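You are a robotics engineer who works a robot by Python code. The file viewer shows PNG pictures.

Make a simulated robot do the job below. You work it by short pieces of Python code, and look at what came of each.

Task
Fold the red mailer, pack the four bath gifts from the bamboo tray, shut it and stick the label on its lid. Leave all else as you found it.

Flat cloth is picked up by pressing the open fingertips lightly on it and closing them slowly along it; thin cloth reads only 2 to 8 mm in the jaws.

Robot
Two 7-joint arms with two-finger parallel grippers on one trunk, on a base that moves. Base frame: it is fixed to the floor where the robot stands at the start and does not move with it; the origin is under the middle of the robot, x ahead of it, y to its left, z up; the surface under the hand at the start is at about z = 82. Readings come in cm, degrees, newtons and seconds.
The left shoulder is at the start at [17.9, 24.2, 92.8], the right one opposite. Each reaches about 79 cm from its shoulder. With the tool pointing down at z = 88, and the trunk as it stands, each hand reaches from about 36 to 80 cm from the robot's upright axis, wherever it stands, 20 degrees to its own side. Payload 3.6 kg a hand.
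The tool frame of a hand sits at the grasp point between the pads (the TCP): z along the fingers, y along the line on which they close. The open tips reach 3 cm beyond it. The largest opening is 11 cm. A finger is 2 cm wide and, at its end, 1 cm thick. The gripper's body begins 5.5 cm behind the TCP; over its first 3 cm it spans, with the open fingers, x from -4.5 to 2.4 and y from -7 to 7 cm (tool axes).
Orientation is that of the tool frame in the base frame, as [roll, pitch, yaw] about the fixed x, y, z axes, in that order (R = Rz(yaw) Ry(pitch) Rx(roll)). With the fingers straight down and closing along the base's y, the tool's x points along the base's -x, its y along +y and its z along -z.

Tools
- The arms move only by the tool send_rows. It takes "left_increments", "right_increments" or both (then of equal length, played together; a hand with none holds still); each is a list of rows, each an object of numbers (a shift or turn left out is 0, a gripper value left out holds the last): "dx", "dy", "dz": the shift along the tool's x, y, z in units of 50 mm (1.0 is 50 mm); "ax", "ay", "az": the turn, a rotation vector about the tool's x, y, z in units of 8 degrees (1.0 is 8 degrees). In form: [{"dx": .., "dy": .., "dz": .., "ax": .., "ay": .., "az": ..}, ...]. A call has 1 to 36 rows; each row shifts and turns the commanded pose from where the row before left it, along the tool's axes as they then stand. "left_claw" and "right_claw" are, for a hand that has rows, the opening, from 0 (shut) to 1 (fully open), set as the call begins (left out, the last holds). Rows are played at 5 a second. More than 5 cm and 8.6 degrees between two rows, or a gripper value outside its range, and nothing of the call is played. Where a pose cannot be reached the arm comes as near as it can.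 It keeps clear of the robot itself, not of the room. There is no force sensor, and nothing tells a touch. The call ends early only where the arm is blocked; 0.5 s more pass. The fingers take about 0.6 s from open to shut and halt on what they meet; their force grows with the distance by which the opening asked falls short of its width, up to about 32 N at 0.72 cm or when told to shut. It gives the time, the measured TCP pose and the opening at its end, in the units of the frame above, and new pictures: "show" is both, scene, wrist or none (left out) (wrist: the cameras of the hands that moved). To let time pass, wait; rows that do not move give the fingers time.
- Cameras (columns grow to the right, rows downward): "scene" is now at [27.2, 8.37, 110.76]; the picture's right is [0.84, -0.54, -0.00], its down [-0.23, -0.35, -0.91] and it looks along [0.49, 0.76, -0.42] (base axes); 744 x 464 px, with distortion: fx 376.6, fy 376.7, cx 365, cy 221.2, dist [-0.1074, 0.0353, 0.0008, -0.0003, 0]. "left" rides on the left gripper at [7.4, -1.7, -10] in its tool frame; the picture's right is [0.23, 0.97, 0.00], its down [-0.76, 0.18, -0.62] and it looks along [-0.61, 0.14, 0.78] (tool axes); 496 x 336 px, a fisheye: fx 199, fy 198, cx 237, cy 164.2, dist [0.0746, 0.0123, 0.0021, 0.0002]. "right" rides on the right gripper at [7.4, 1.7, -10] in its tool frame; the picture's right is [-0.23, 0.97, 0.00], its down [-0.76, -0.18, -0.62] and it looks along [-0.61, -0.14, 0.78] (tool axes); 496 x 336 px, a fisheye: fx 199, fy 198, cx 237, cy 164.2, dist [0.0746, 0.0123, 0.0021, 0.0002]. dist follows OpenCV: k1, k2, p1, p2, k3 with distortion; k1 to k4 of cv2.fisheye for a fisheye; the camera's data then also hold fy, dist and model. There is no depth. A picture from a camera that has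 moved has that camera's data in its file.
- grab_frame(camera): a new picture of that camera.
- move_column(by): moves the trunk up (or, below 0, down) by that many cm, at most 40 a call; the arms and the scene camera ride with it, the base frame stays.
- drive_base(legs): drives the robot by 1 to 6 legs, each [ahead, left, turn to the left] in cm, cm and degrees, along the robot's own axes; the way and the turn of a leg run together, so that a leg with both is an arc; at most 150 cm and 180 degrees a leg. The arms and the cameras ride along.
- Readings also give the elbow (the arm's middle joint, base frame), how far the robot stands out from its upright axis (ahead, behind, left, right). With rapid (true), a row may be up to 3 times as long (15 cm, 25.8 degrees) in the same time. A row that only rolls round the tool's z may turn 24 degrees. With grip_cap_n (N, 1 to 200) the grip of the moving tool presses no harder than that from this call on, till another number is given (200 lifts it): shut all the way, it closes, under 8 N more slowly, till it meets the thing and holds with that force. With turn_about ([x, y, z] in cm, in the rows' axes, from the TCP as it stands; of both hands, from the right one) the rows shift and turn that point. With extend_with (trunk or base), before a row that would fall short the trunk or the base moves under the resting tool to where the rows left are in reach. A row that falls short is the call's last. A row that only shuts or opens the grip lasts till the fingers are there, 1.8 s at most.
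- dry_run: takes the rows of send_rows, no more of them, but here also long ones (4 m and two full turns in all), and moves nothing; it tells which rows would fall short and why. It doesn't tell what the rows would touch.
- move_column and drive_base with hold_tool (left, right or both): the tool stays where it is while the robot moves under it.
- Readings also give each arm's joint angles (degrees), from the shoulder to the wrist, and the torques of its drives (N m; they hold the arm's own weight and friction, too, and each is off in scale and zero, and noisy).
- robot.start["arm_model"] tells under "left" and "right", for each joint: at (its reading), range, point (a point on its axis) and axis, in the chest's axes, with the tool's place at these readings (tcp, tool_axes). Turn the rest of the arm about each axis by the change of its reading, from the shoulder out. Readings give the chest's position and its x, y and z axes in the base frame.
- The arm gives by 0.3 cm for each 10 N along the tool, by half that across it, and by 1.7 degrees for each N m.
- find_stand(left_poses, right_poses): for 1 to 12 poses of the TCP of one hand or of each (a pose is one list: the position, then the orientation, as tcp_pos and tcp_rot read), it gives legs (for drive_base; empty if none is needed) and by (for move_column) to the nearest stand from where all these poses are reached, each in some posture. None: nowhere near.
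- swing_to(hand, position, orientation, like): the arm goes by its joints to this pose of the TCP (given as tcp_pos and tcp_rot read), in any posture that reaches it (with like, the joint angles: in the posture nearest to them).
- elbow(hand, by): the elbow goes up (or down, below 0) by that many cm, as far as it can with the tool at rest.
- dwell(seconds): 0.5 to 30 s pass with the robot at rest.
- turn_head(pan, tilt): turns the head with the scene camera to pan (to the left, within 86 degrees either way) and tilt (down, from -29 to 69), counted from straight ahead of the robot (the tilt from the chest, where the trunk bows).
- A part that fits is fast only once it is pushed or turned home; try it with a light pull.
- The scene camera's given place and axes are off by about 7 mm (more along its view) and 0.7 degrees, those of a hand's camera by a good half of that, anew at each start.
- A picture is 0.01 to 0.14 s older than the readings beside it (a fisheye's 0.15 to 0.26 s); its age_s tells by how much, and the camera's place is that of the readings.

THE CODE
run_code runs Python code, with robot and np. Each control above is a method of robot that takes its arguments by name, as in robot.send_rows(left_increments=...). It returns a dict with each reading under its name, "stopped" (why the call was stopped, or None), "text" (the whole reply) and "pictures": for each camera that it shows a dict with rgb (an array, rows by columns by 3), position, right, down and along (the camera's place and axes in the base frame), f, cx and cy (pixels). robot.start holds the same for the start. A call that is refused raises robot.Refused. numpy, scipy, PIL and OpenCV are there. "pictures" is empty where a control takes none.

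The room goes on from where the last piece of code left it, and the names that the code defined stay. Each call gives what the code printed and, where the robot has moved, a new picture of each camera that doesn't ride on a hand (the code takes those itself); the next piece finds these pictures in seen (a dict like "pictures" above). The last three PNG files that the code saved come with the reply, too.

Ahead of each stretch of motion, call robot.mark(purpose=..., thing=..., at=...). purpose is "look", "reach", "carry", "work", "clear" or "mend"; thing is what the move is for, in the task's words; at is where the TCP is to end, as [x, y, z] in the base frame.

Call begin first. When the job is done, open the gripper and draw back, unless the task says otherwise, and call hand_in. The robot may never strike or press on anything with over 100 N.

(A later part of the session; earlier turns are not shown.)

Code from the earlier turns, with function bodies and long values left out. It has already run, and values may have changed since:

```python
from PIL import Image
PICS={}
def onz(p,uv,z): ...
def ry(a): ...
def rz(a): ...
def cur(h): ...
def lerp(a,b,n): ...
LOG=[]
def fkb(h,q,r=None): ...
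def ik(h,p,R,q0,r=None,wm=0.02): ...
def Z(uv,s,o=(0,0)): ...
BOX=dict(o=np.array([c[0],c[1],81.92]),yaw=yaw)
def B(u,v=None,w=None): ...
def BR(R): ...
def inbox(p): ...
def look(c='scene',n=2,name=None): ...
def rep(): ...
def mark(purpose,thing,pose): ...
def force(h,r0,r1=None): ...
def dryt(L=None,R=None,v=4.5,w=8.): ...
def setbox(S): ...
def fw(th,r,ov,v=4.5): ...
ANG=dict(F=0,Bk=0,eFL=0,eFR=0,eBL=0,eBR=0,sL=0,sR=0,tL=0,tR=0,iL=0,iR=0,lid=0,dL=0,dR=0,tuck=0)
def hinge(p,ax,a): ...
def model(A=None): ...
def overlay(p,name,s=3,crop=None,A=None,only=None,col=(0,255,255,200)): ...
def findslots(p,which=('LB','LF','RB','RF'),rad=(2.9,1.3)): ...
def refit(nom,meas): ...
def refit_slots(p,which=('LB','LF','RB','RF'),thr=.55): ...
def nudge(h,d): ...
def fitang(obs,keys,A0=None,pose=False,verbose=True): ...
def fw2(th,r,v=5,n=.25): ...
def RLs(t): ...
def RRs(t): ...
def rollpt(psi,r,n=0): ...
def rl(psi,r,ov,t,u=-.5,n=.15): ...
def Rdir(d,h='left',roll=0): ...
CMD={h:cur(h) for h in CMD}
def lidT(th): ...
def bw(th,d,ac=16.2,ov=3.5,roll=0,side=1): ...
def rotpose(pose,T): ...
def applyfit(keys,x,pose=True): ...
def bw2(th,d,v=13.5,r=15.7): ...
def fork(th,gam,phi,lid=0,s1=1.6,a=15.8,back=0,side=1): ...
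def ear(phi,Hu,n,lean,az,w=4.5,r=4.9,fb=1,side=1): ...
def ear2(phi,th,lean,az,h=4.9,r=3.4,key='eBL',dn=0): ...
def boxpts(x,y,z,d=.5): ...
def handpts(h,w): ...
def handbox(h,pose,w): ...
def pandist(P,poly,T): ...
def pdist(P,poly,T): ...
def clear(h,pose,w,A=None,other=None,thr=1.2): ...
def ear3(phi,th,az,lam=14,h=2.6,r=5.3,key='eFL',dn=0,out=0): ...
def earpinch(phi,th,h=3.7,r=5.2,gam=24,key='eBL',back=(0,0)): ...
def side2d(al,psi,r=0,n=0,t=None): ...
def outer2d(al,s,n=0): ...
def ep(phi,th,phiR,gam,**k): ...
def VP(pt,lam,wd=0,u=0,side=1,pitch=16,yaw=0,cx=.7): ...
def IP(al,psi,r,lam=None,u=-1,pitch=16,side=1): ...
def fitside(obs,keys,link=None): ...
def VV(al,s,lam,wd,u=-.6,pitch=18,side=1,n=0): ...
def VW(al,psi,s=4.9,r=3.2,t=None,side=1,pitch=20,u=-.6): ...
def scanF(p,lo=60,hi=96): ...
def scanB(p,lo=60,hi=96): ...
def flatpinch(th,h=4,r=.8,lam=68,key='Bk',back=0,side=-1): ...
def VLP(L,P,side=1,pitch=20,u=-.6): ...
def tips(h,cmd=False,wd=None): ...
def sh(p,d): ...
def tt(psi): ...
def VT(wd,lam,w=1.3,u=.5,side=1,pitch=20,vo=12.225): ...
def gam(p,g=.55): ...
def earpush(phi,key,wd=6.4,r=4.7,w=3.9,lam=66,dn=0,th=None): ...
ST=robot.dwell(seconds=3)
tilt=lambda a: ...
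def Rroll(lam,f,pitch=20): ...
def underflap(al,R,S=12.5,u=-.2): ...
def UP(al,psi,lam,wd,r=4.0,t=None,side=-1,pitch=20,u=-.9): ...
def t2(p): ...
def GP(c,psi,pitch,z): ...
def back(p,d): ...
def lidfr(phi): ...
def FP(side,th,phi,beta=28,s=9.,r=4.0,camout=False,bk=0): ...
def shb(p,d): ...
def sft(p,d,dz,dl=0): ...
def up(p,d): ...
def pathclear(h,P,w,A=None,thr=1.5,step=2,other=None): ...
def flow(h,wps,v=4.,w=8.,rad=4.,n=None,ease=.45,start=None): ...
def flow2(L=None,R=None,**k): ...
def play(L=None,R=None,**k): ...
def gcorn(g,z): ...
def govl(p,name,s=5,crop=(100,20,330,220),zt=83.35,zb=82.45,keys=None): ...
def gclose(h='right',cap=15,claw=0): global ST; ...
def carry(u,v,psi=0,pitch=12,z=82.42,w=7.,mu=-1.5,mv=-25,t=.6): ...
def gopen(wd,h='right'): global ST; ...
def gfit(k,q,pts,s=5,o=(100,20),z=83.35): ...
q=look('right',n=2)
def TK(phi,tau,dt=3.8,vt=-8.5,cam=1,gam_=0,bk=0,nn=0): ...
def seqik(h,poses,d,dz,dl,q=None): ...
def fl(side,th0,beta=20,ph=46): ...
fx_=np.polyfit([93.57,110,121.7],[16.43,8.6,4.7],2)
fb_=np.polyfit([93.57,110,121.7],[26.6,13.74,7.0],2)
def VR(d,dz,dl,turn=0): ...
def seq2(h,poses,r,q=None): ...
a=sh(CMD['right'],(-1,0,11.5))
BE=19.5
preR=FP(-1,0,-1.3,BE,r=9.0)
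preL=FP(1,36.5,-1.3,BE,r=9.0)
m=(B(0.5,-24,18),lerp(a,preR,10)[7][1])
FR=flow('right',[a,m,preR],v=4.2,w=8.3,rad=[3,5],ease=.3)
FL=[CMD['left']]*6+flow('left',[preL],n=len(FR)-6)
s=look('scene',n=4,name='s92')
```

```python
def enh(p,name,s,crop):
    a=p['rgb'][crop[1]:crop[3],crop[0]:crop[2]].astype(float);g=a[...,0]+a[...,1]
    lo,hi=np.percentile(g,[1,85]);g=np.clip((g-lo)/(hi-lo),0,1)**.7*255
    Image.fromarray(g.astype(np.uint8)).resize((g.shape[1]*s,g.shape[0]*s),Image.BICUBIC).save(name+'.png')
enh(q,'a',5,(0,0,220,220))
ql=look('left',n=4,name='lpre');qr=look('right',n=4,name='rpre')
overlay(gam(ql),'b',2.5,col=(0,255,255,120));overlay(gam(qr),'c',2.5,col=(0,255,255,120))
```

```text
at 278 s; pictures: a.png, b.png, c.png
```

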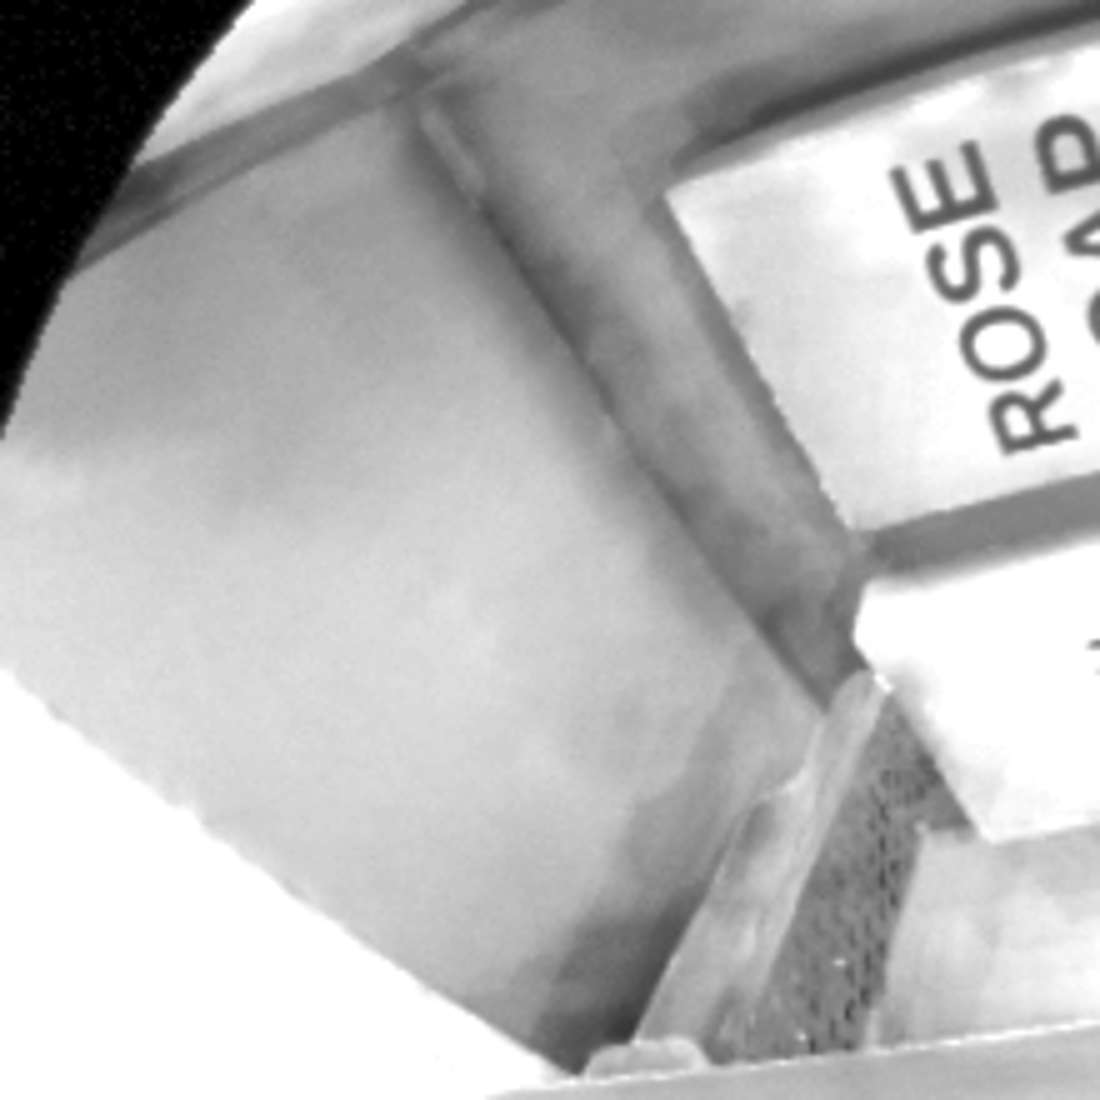

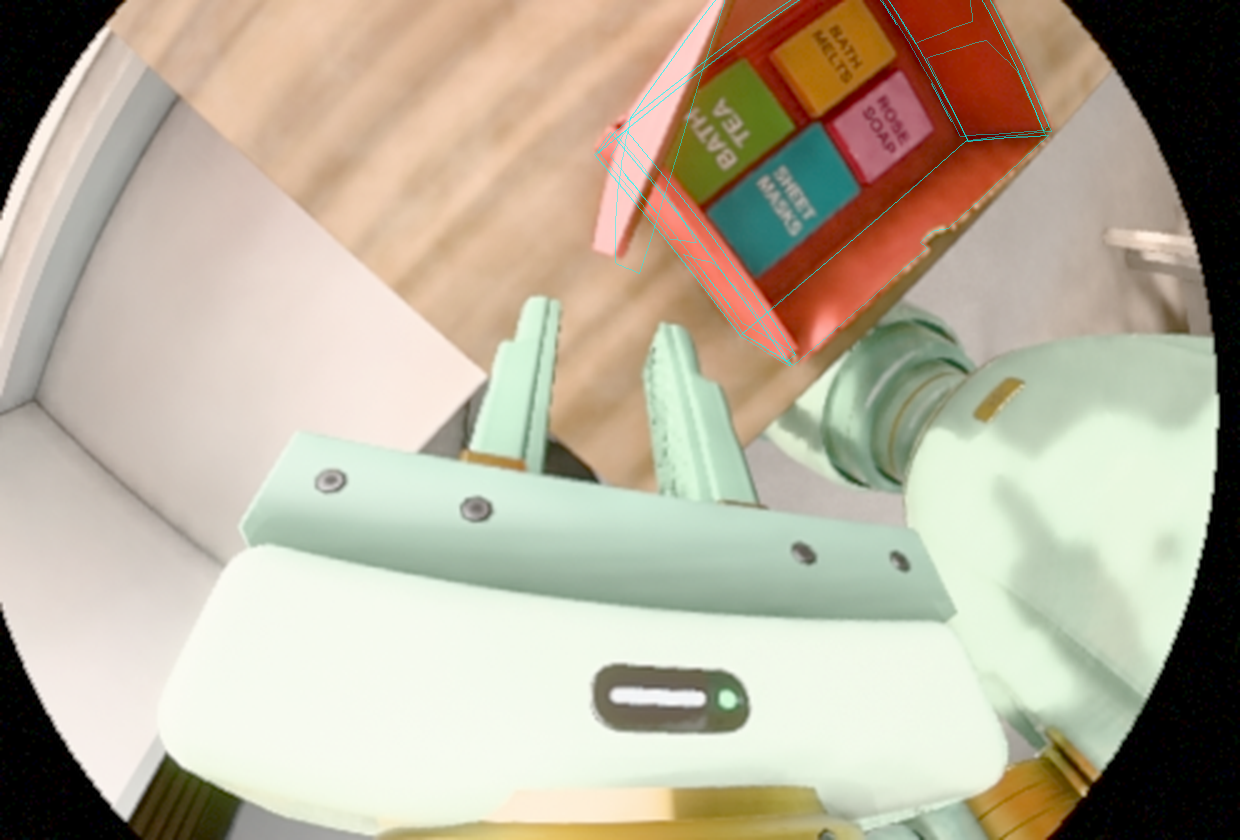

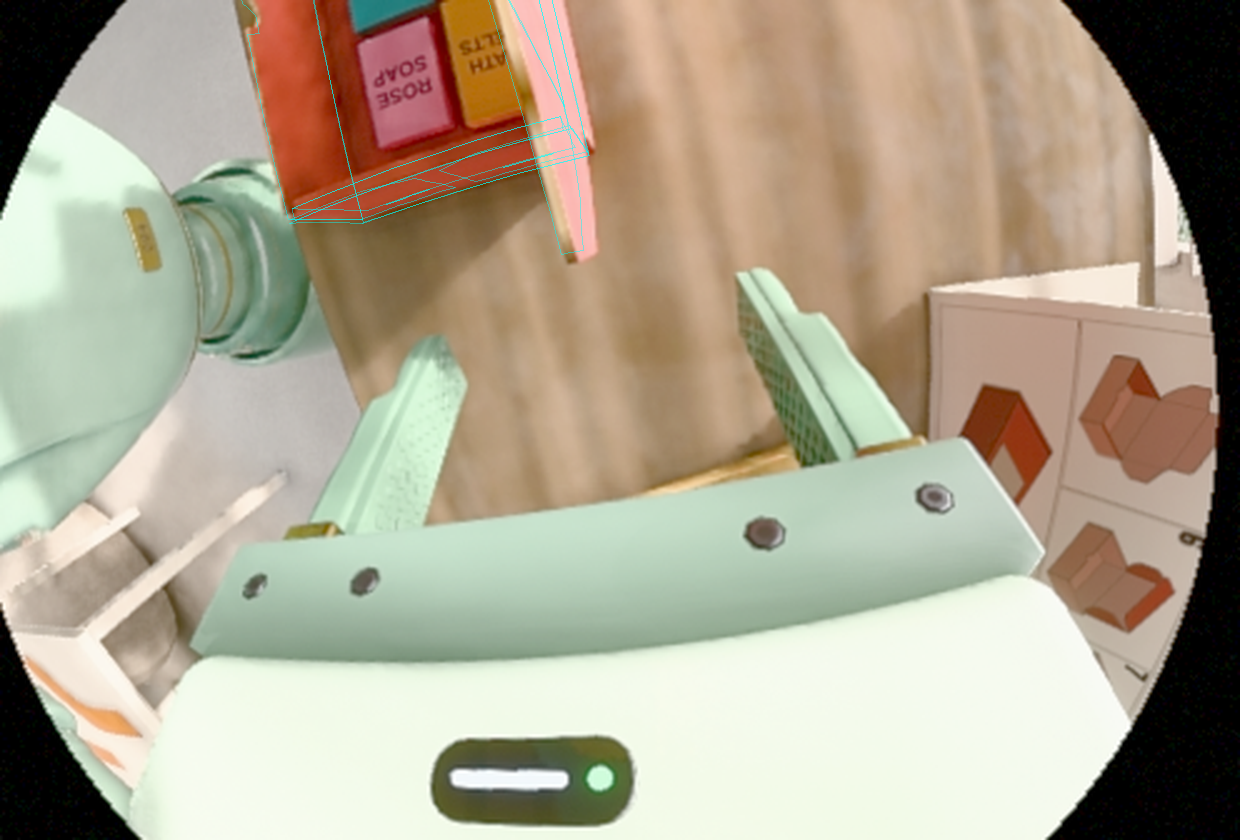

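```python
print(fkb('left',np.array(ST['left_joint angles']))[2].round(1))
for d,dz,dl in ((11,-10,4),(12,-10,2),(13,-13,1),(14,-14,0)):
    r=VR(d,dz,dl);E,Q=seq2('left',fl(1,34,BE),r);print(d,dz,dl,E)
    print([fkb('left',q,r)[2][3].round().tolist() for q in Q],Q[-1])
print([k for k in PICS if not k.startswith('s')])
print(max([(r['left_elbow'][1],r['left_elbow']) for r in LOG if 'left_elbow' in r]))
```

```text
[[ 24.3  83.4 109.3]
 [ 25.   90.2 109.3]
 [ 31.3  97.  108. ]
 [ 47.9 111.3 106.2]
 [ 54.4 105.6 110.6]
 [ 62.8  90.6 119.8]
 [ 63.5  88.9 114.6]]
11 -10 4 [0. 0. 0. 0. 0. 0. 0.]
[[45.0, 105.0, 113.0], [46.0, 106.0, 110.0], [46.0, 106.0, 110.0], [46.0, 102.0, 114.0], [44.0, 107.0, 112.0], [44.0, 108.0, 112.0], [41.0, 103.0, 119.0]] [ 158.   24. -128.  139. -164.   90.  103.]
12 -10 2 [0. 0. 0. 0. 0. 0. 0.]
[[44.0, 103.0, 113.0], [45.0, 104.0, 110.0], [44.0, 105.0, 110.0], [44.0, 102.0, 113.0], [43.0, 107.0, 111.0], [42.0, 108.0, 111.0], [39.0, 103.0, 120.0]] [ 162.   26. -134.  139. -164.   83.  107.]
13 -13 1 [0. 0. 0. 0. 0. 0. 0.]
[[43.0, 102.0, 111.0], [45.0, 103.0, 108.0], [44.0, 104.0, 108.0], [44.0, 101.0, 111.0], [43.0, 106.0, 109.0], [42.0, 108.0, 108.0], [40.0, 107.0, 112.0]] [ 155.   39. -117.  140. -164.   94.   85.]
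14 -14 0 [0. 0. 0. 0. 0. 0. 0.]
[[43.0, 100.0, 111.0], [44.0, 102.0, 108.0], [43.0, 103.0, 108.0], [43.0, 100.0, 110.0], [42.0, 106.0, 108.0], [41.0, 108.0, 106.0], [39.0, 108.0, 109.0]] [ 152.   43. -111.  139. -164.   96.   78.]
['left0', 'right0', 'r3', 'l3', 'r4', 'l4', 'r5', 'l5', 'l6', 'r6', 'l8', 'r8', 'l9', 'r9', 'l10', 'r10', 'l11', 'r11', 'l12', 'l13', 'r13', 'l14', 'l15', 'r15', 'l16', 'r16', 'l17', 'r17', 'l18', 'r18', 'l20', 'l21', 'r21', 'l22', 'l23', 'l24', 'l25', 'l27', 'l29', 'r29', 'r30', 'l31', 'l32', 'l33', 'r33', 'l34', 'l35', 'l36', 'r36', 'l40', 'r40', 'l41', 'l42', 'l43', 'l44', 'l45', 'l46', 'r46', 'l47', 'l48', 'l49', 'l50', 'l52', 'l53', 'r53', 'l54', 'r54', 'l55', 'r55', 'l56', 'r56', 'l57', 'r57', 'r59', 'l60', 'r60', 'l61', 'l62', 'r62', 'l63', 'r63', 'l65', 'l66', 'l67', 'r67', 'l68', 'l69', 'l70', 'r70', 'r71', 'r72', 'r73', 'r74', 'r75', 'r76', 'r77', 'r78', 'r79', 'r83', 'r84', 'r86', 'r87', 'r88', 'rlock', 'rlockL', 'rup', 'lup', 'gp', 'gt', 'gg', 'go', 'lpre', 'rpre']
(120.33, [33.24, 120.33, 106.51])
at 278 s; pictures: none, as the robot has not moved
```

```python
mark('reach','side flaps of the lid',preR)
ST=robot.drive_base(legs=[[-12,2.5,0]],hold_tool='both');print(ST['stopped'],ST['robot x, y, heading']);rep()
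ST=robot.move_column(by=-11,hold_tool='both');print(ST['stopped'],ST['chest position'],ST['left_elbow'],ST['right_elbow']);rep()
CMD={h:cur(h) for h in CMD}
s=look('scene',n=4,name='s93');overlay(s,'a',2.5,crop=(100,0,640,400),col=(0,255,255,110))
ql=look('left',n=4,name='lpre');qr=look('right',n=4,name='rpre')
overlay(gam(ql),'b',4,crop=(160,0,440,200),col=(0,255,255,120));overlay(gam(qr),'c',4,crop=(80,0,360,200),col=(0,255,255,120))
```

```text
None [0.09, 71.19, -6.3]
  left tip [ 2.54 18.36 16.6 ] err [ 0.08  0.12 -0.11] [0.  0.5 0. ] w 3.0 q [  99   36  -62   77 -134  119  -57] tq [11.82 -0.12  9.5   0.24  0.08 -0.19  0.12]
  right tip [  7.81 -19.81  16.4 ] err [-0.03  0.18 -0.19] [ 0.1 -0.1 -0.1] w 8.43 q [ 111   25  -81   49 -114  116  -98] tq [16.99  1.02  5.07 -0.14  0.18 -0.07  0.17]
None [13.76, 69.72, 98.58] [45.9, 107.49, 103.43] [38.53, 30.18, 107.86]
  left tip [ 2.46 18.44 16.79] err [-0.01  0.21  0.07] [-0.1  0.4 -0.1] w 3.0 q [ 122   38  -62   80 -132  134  -59] tq [10.54 -0.99  9.09 -1.21  0.05 -0.28  0.13]
  right tip [  7.94 -19.76  16.6 ] err [0.09 0.24 0.01] [-0.1 -0.2  0. ] w 8.43 q [ 131   28  -81   57 -114  129  -97] tq [15.28 -0.58  5.15 -1.18  0.16 -0.09  0.14]
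at 283 s; pictures: scene, a.png, b.png, c.png
```

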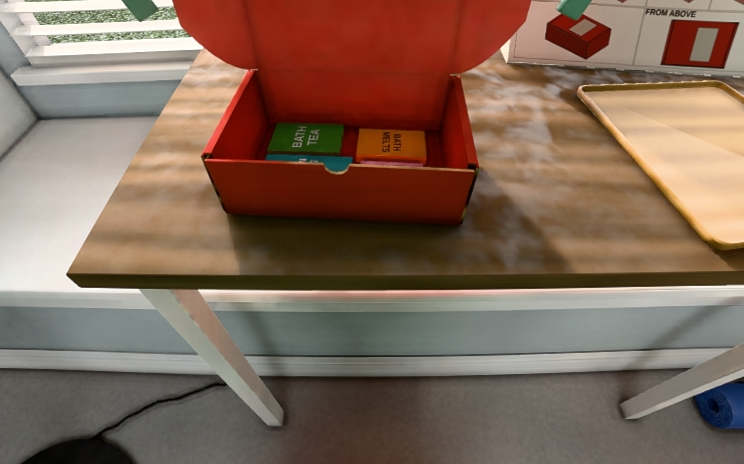

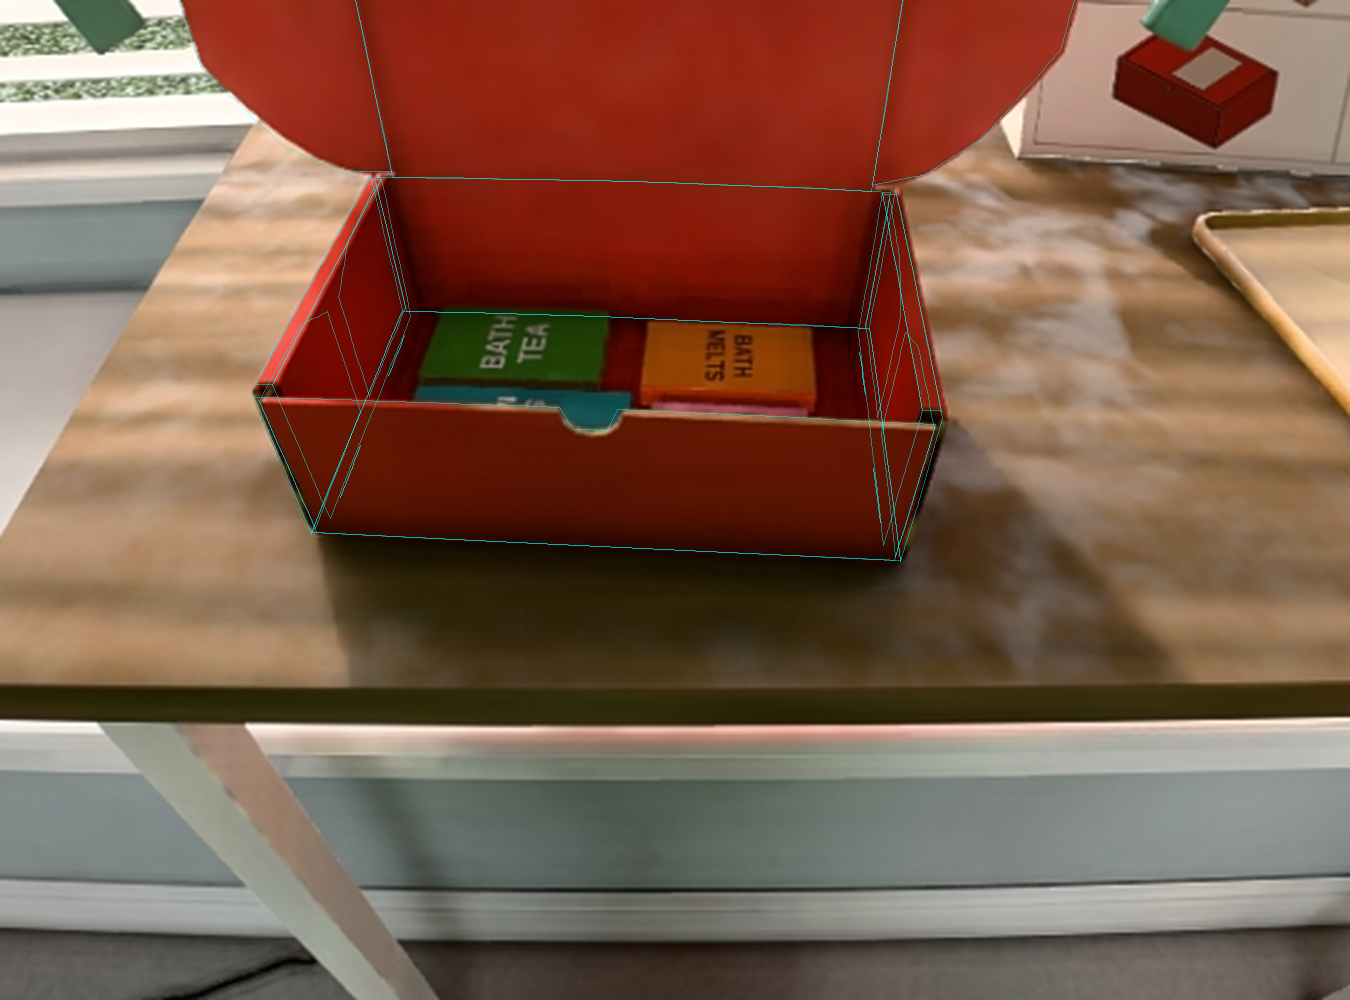

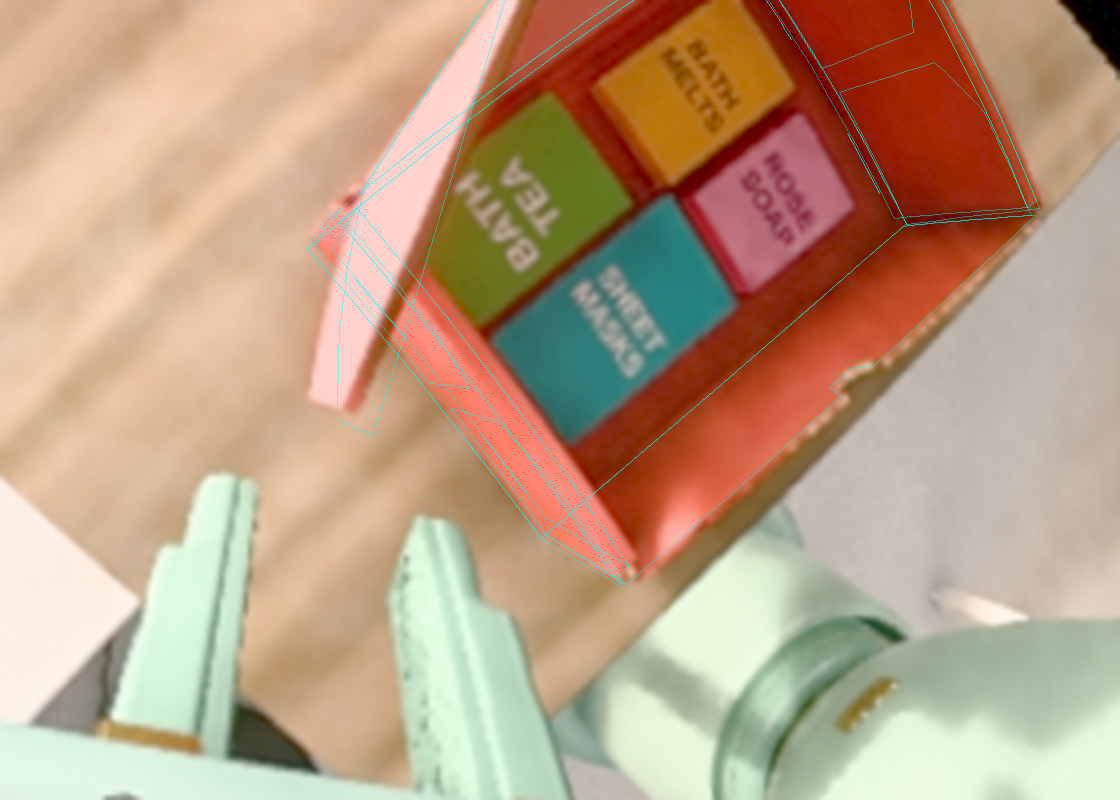

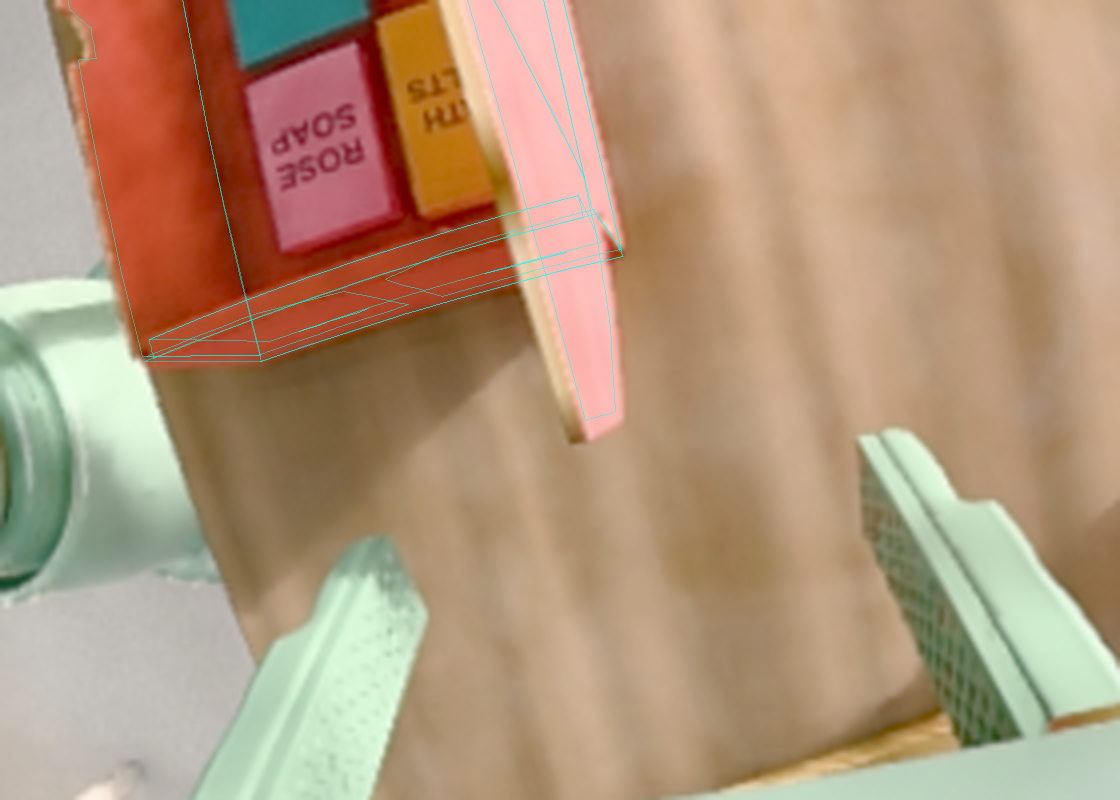

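```python
robot.mark(purpose='look',thing='lid of the mailer',at=[float(x) for x in CMD['right'][0]])
ST=robot.turn_head(pan=0,tilt=24)
s=look('scene',n=4,name='s94');overlay(s,'a',3,crop=(130,40,560,420),col=(0,255,255,110))
for nm,q_,pan,sg,o,pts in (('L',ql,'dL',1,(160,0),[(354,412),(312,401)]),('R',qr,'dR',-1,(80,0),[(577,441),(620,421)])):
    qb=inbox(q_)
    for w_,p_ in zip((19.3,14.2),pts): print(nm,onz(qb,Z(p_,4,o),w_)[0].round(2))
print(model()[0]['dL'].round(2),model()[0]['dR'].round(2))
```

```text
L [ 4.38 16.37 19.3 ]
L [ 4.45 16.52 14.2 ]
R [  7.71 -17.97  19.3 ]
R [  7.83 -17.92  14.2 ]
[[ 7.64 11.    7.9 ]
 [ 6.35 12.77  8.53]
 [ 5.08 14.54 10.36]
 [ 3.8  16.39 14.29]
 [ 3.91 16.39 19.39]
 [ 7.95 11.   21.7 ]] [[  7.64 -11.     7.9 ]
 [  7.65 -13.2    8.5 ]
 [  7.69 -15.4   10.3 ]
 [  7.78 -17.7   14.2 ]
 [  7.89 -17.7   19.3 ]
 [  7.95 -11.    21.7 ]]
at 285 s; pictures: scene, a.png
```

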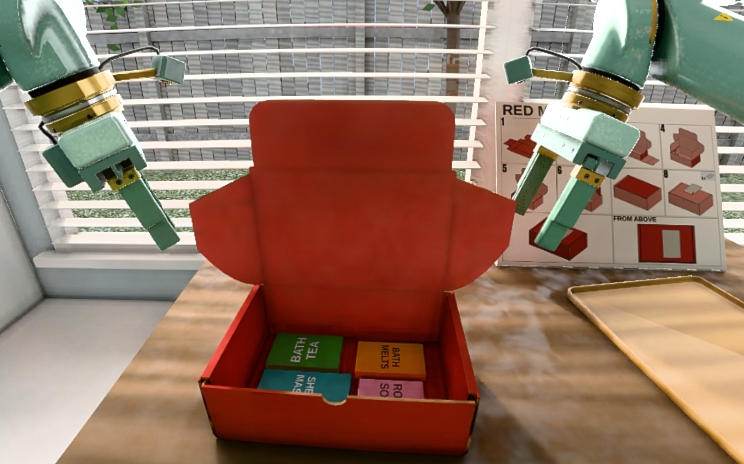

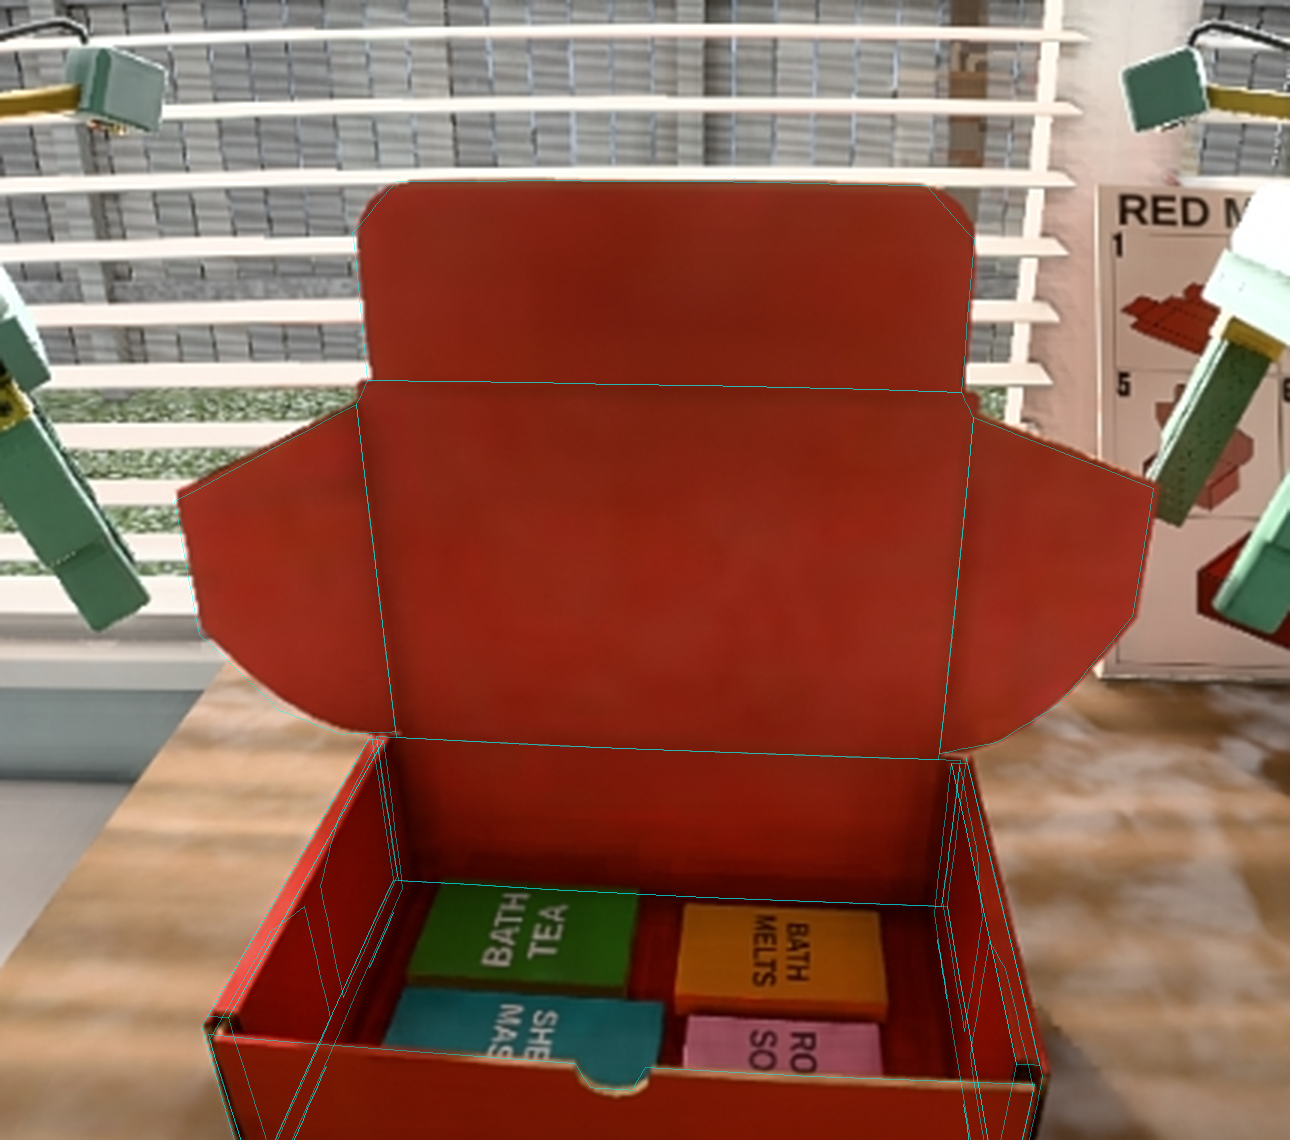

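```python
BOX['o']=B(0,-.18,0);ANG.update(dL=32,dR=.7)
gL=FP(1,32,-1.2,BE);gR=FP(-1,.7,-1.2,BE)
mark('reach','side flaps of the lid',gR)
FL,FR=flow2([gL],[gR],v=1.6,w=5)
play(FL,FR,lc=2.2/11,rc=2.2/11,grip_cap_n=200)
print(tips('left'),tips('right'))
ql=look('left',n=2);qr=look('right',n=2)
overlay(gam(ql),'b',4,crop=(160,0,440,200),col=(0,255,255,120));overlay(gam(qr),'c',4,crop=(80,0,360,200),col=(0,255,255,120))
```

```text
left tip [ 5.91 14.24 16.57] err [ 0.21 -0.15 -0.07] [0.  0.1 0.2] w 2.2 q [ 123   28  -65   70 -132  131  -63] tq [11.92 -0.14  8.98 -0.54  0.13 -0.18  0.15]
  right tip [  7.73 -15.17  16.46] err [-0.03 -0.17 -0.14] [-0.1  0.1  0.2] w 2.24 q [ 131   24  -80   56 -114  127  -91] tq [15.8   0.95  5.15 -0.98  0.15 -0.03  0.13]
(array([ 5.34, 13.1 , 16.82]), array([ 7.2 , 14.27, 16.78])) (array([  6.63, -14.5 ,  16.72]), array([  8.87, -14.52,  16.67]))
at 286 s; pictures: scene, b.png, c.png
```

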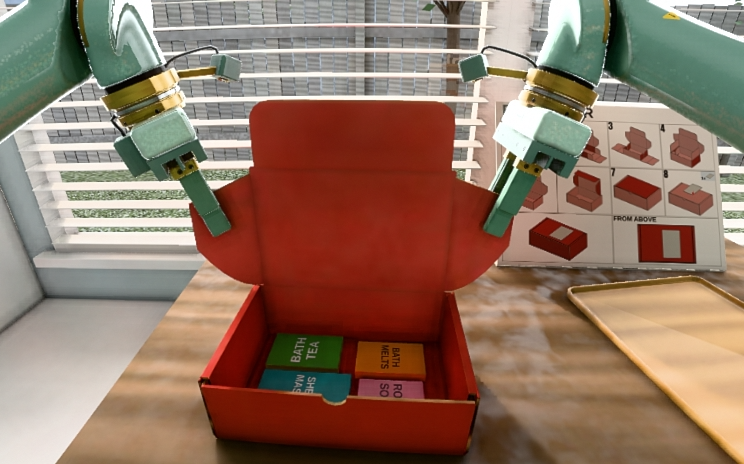

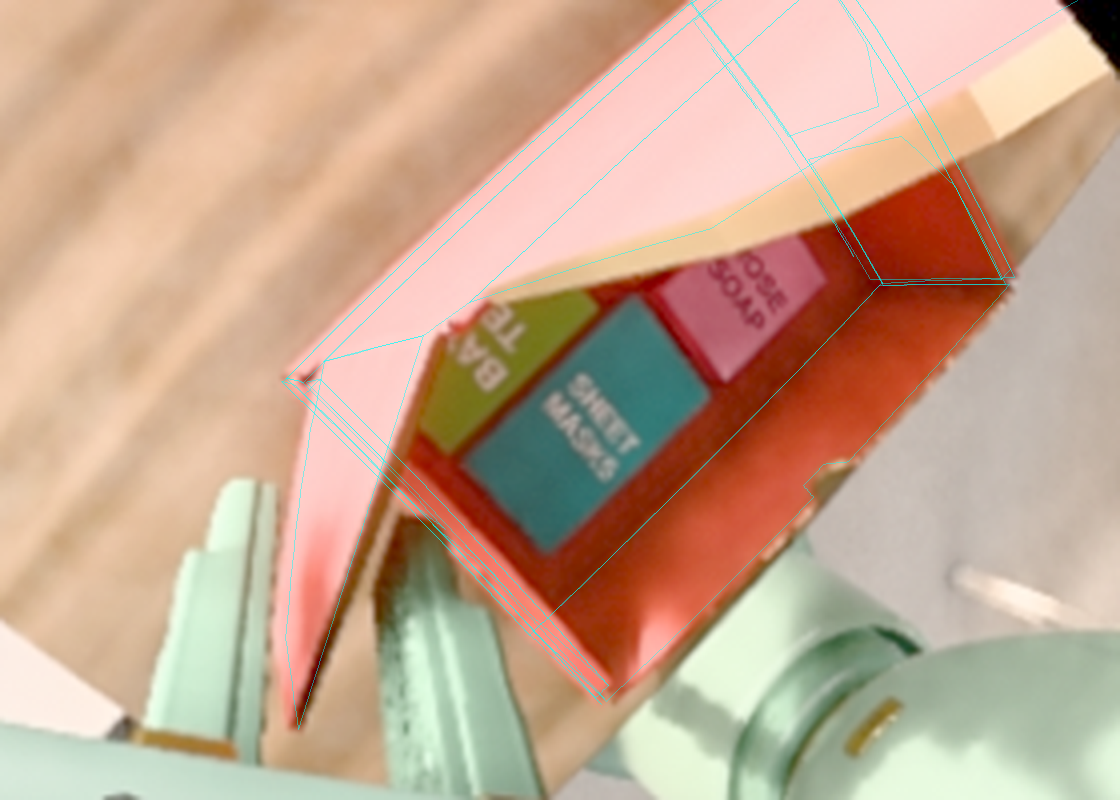

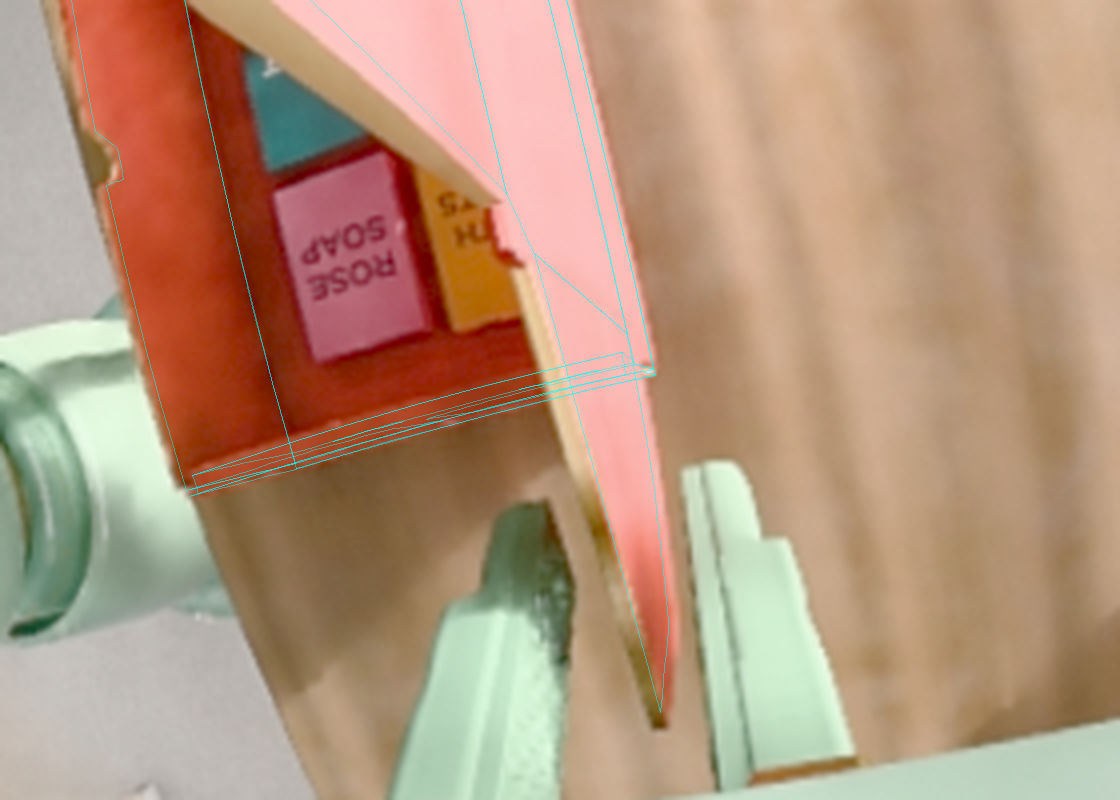

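```python
n=14;ts=np.arange(1,n+1)/n
FL=[FP(1,32+(95-32)*t,-1.2+3.2*t,BE) for t in ts];FR=[FP(-1,.7+(95-.7)*t,-1.2+3.2*t,BE) for t in ts]
LL=[FP(1,95,p,BE) for p in np.linspace(2,46,10)[1:]];LR=[FP(-1,95,p,BE) for p in np.linspace(2,46,10)[1:]]
print(dryt(FL+LL,FR+LR,4.95,8.55))
r0=dict(ST)
mark('work','fold the side flaps of the lid inward',FR[-1])
ST=robot.send_rows(left_increments=[{}],right_increments=[{}],left_claw=0,right_claw=0);rep()
print(force('left',r0),force('right',r0))
```

```text
(23, 'every row is in reach')
  left tip [ 5.75 14.27 16.68] err [ 0.05 -0.14  0.04] [ 0.3  0.1 -0. ] w 0.22 q [ 123   28  -65   70 -132  131  -63] tq [11.43 -0.22  8.39 -0.89  0.02 -0.1   0.16]
  right tip [  7.8  -15.17  16.42] err [ 0.01 -0.16 -0.18] [-0.1 -0.2 -0.4] w 0.23 q [ 130   24  -80   57 -114  127  -90] tq [16.4   0.25  5.16 -1.54  0.15  0.06  0.14]
[-0.76 -0.    1.19] [-1.8  -1.41 -0.97]
at 287 s; pictures: scene
```

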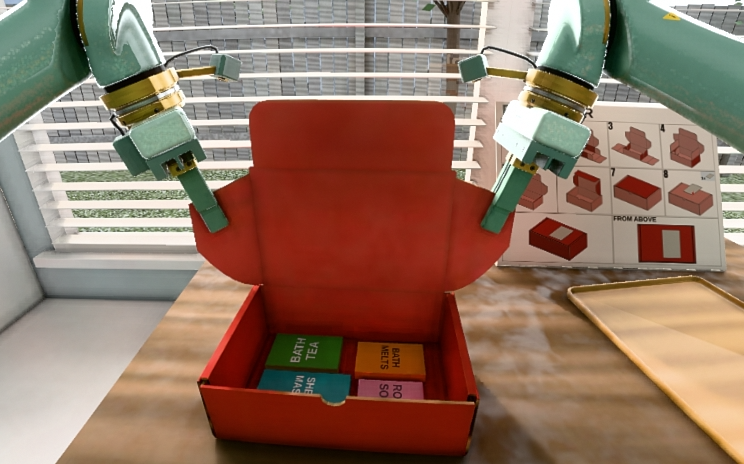

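```python
FL=[FP(1,32+(95-32)*t,-1.2+1.*t,BE) for t in ts];FR=[FP(-1,.7+(95-.7)*t,-1.2+1.*t,BE) for t in ts]
play(FL,FR)
print(force('left',r0),force('right',r0),ST['left_elbow'],ST['right_elbow'])
ANG.update(dL=95,dR=95,lid=-.7)
s=look('scene',n=3,name='s95');overlay(s,'a',3,crop=(130,40,560,460),col=(0,255,255,110))
ql=look('left',n=2);qr=look('right',n=2)
overlay(gam(ql),'b',4,crop=(120,0,400,200),col=(0,255,255,120));overlay(gam(qr),'c',4,crop=(80,0,360,200),col=(0,255,255,120))
```

```text
left tip [ 3.83 10.59 16.42] err [ 0.16 -0.06 -0.19] [-0.   0.2 -0.1] w 0.22 q [ 132   24  -77   84 -139  130   14] tq [ 9.69  0.18  6.54 -2.82 -0.76 -0.19  0.17]
  right tip [  3.62 -10.64  16.5 ] err [-0.07  0.01 -0.11] [-0.  -0.2 -0.1] w 0.23 q [ 133   20  -79   84 -139  132   24] tq [15.87  2.25  6.51 -2.9  -0.64 -0.11  0.28]
[-7.75 -0.74  4.82] [-4.44  0.94 -2.15] [47.14, 100.43, 107.97] [40.17, 34.23, 108.92]
at 290 s; pictures: scene, a.png, b.png, c.png
```

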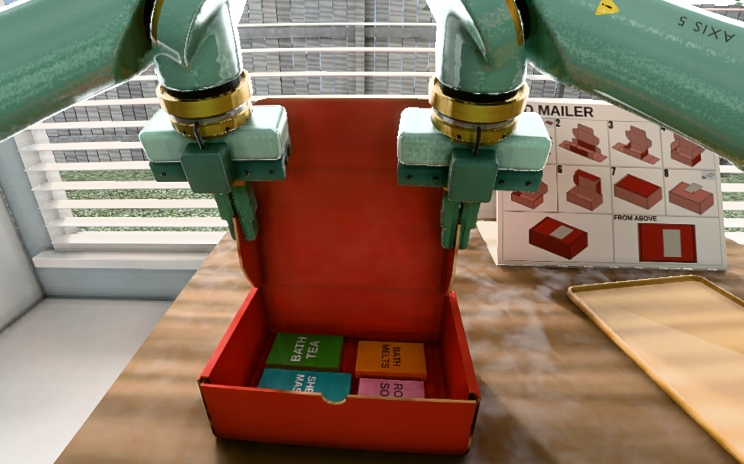

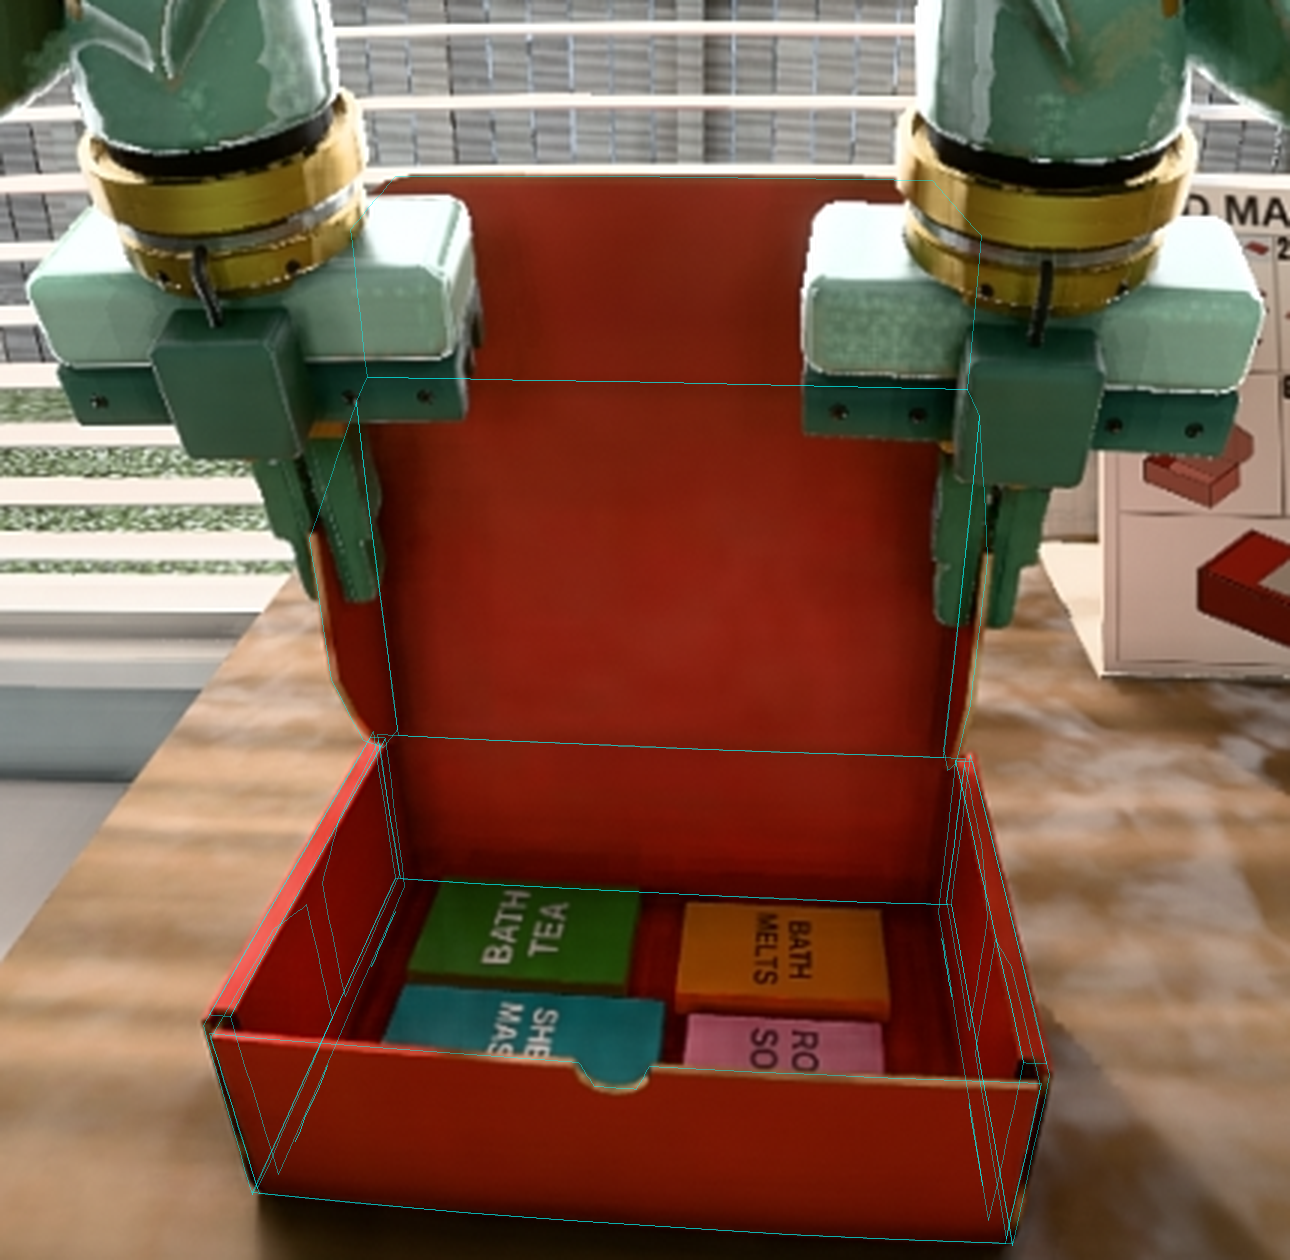

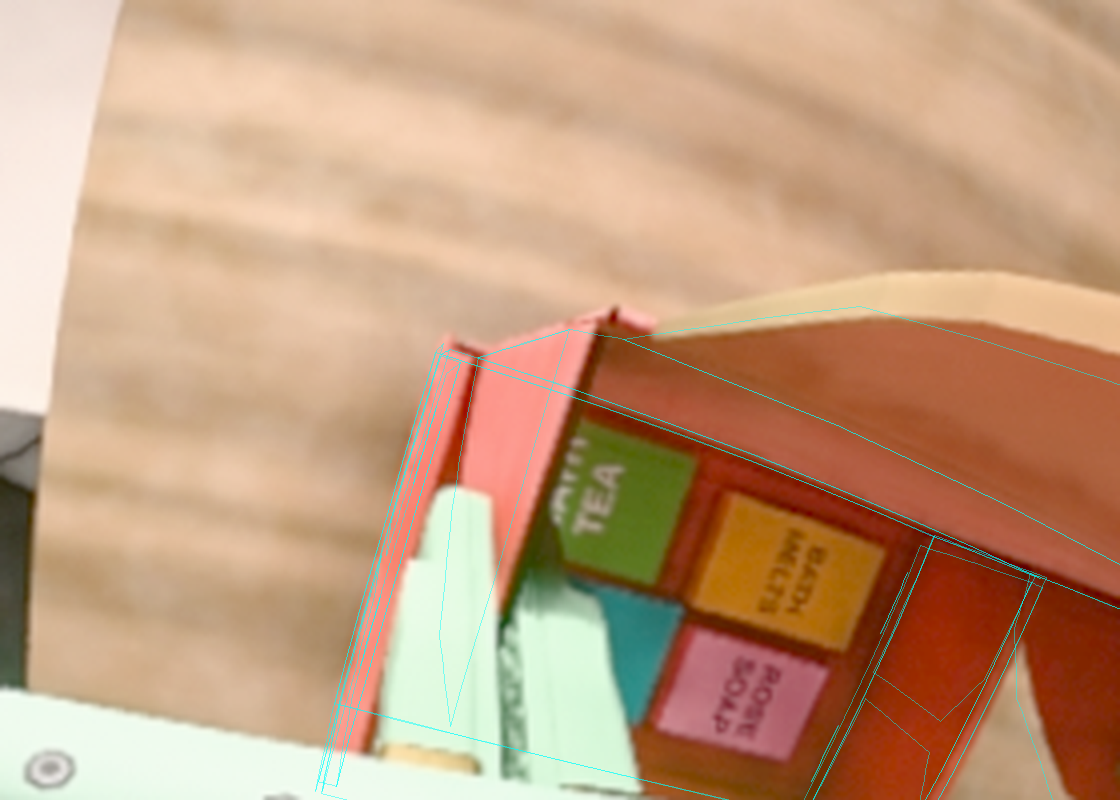

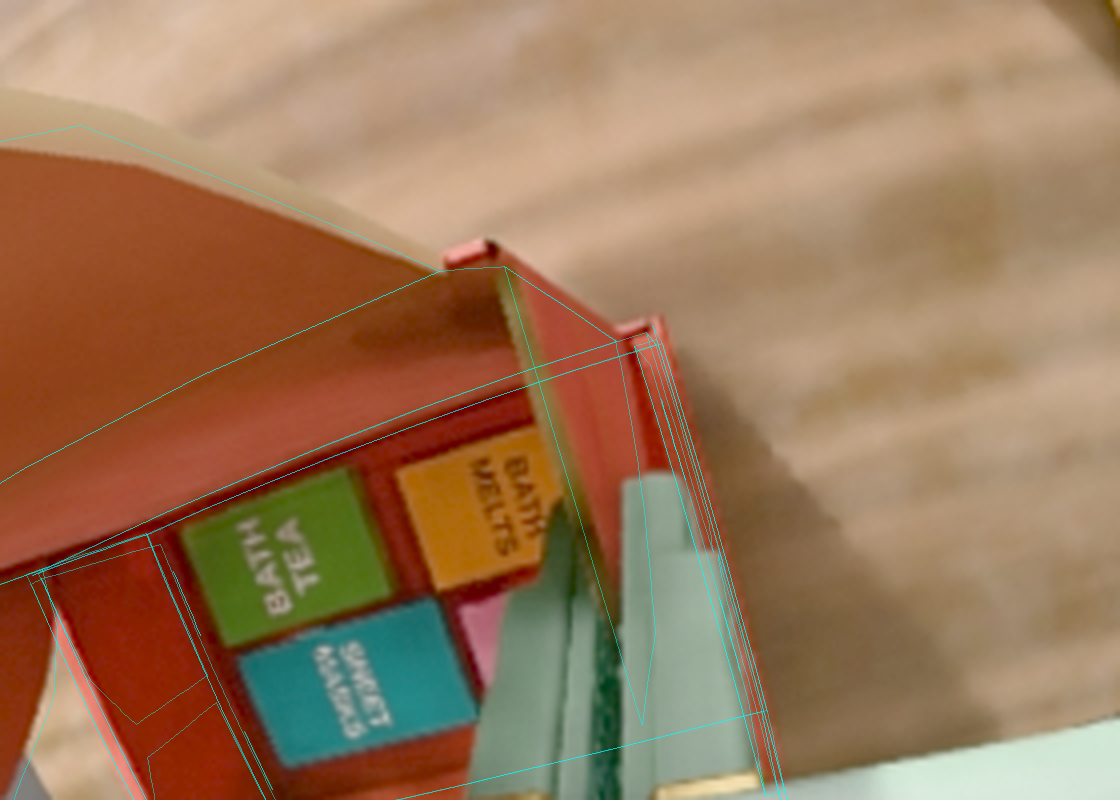

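```python
ph=np.r_[np.linspace(-.2,44,11)[1:],45.5,46]
LL=[FP(1,95,p,BE) for p in ph];LR=[FP(-1,95,p,BE) for p in ph]
mark('work','swing the lid half shut with its side flaps inside',LR[-1])
play(LL,LR)
print(ST['left_elbow'],ST['right_elbow'])
ANG.update(lid=45.5)
s=look('scene',n=3,name='s96');overlay(s,'a',3,crop=(130,40,560,460),col=(0,255,255,110))
ql=look('left',n=2,name='l96');qr=look('right',n=2,name='r96')
overlay(gam(ql),'b',3,crop=(60,0,440,260),col=(0,255,255,120));overlay(gam(qr),'c',3,crop=(40,0,420,260),col=(0,255,255,120))
```

```text
left tip [-1.48 10.51 10.83] err [ 0.12 -0.12 -0.16] [-0.1 -0.1 -0.4] w 0.22 q [ 158   30 -126  139 -164   90   98] tq [ 6.52 -0.69  3.89 -3.04  0.79  0.54  0.2 ]
  right tip [ -1.62 -10.64  10.92] err [-0.01  0.01 -0.06] [-0.2 -0.  -0.1] w 0.23 q [ 151   20 -115  135 -164  109   93] tq [10.29  2.58  4.81 -3.21 -0.75  0.27  0.28]
[40.31, 104.95, 117.04] [35.81, 34.59, 116.29]
at 293 s; pictures: scene, a.png, b.png, c.png
```

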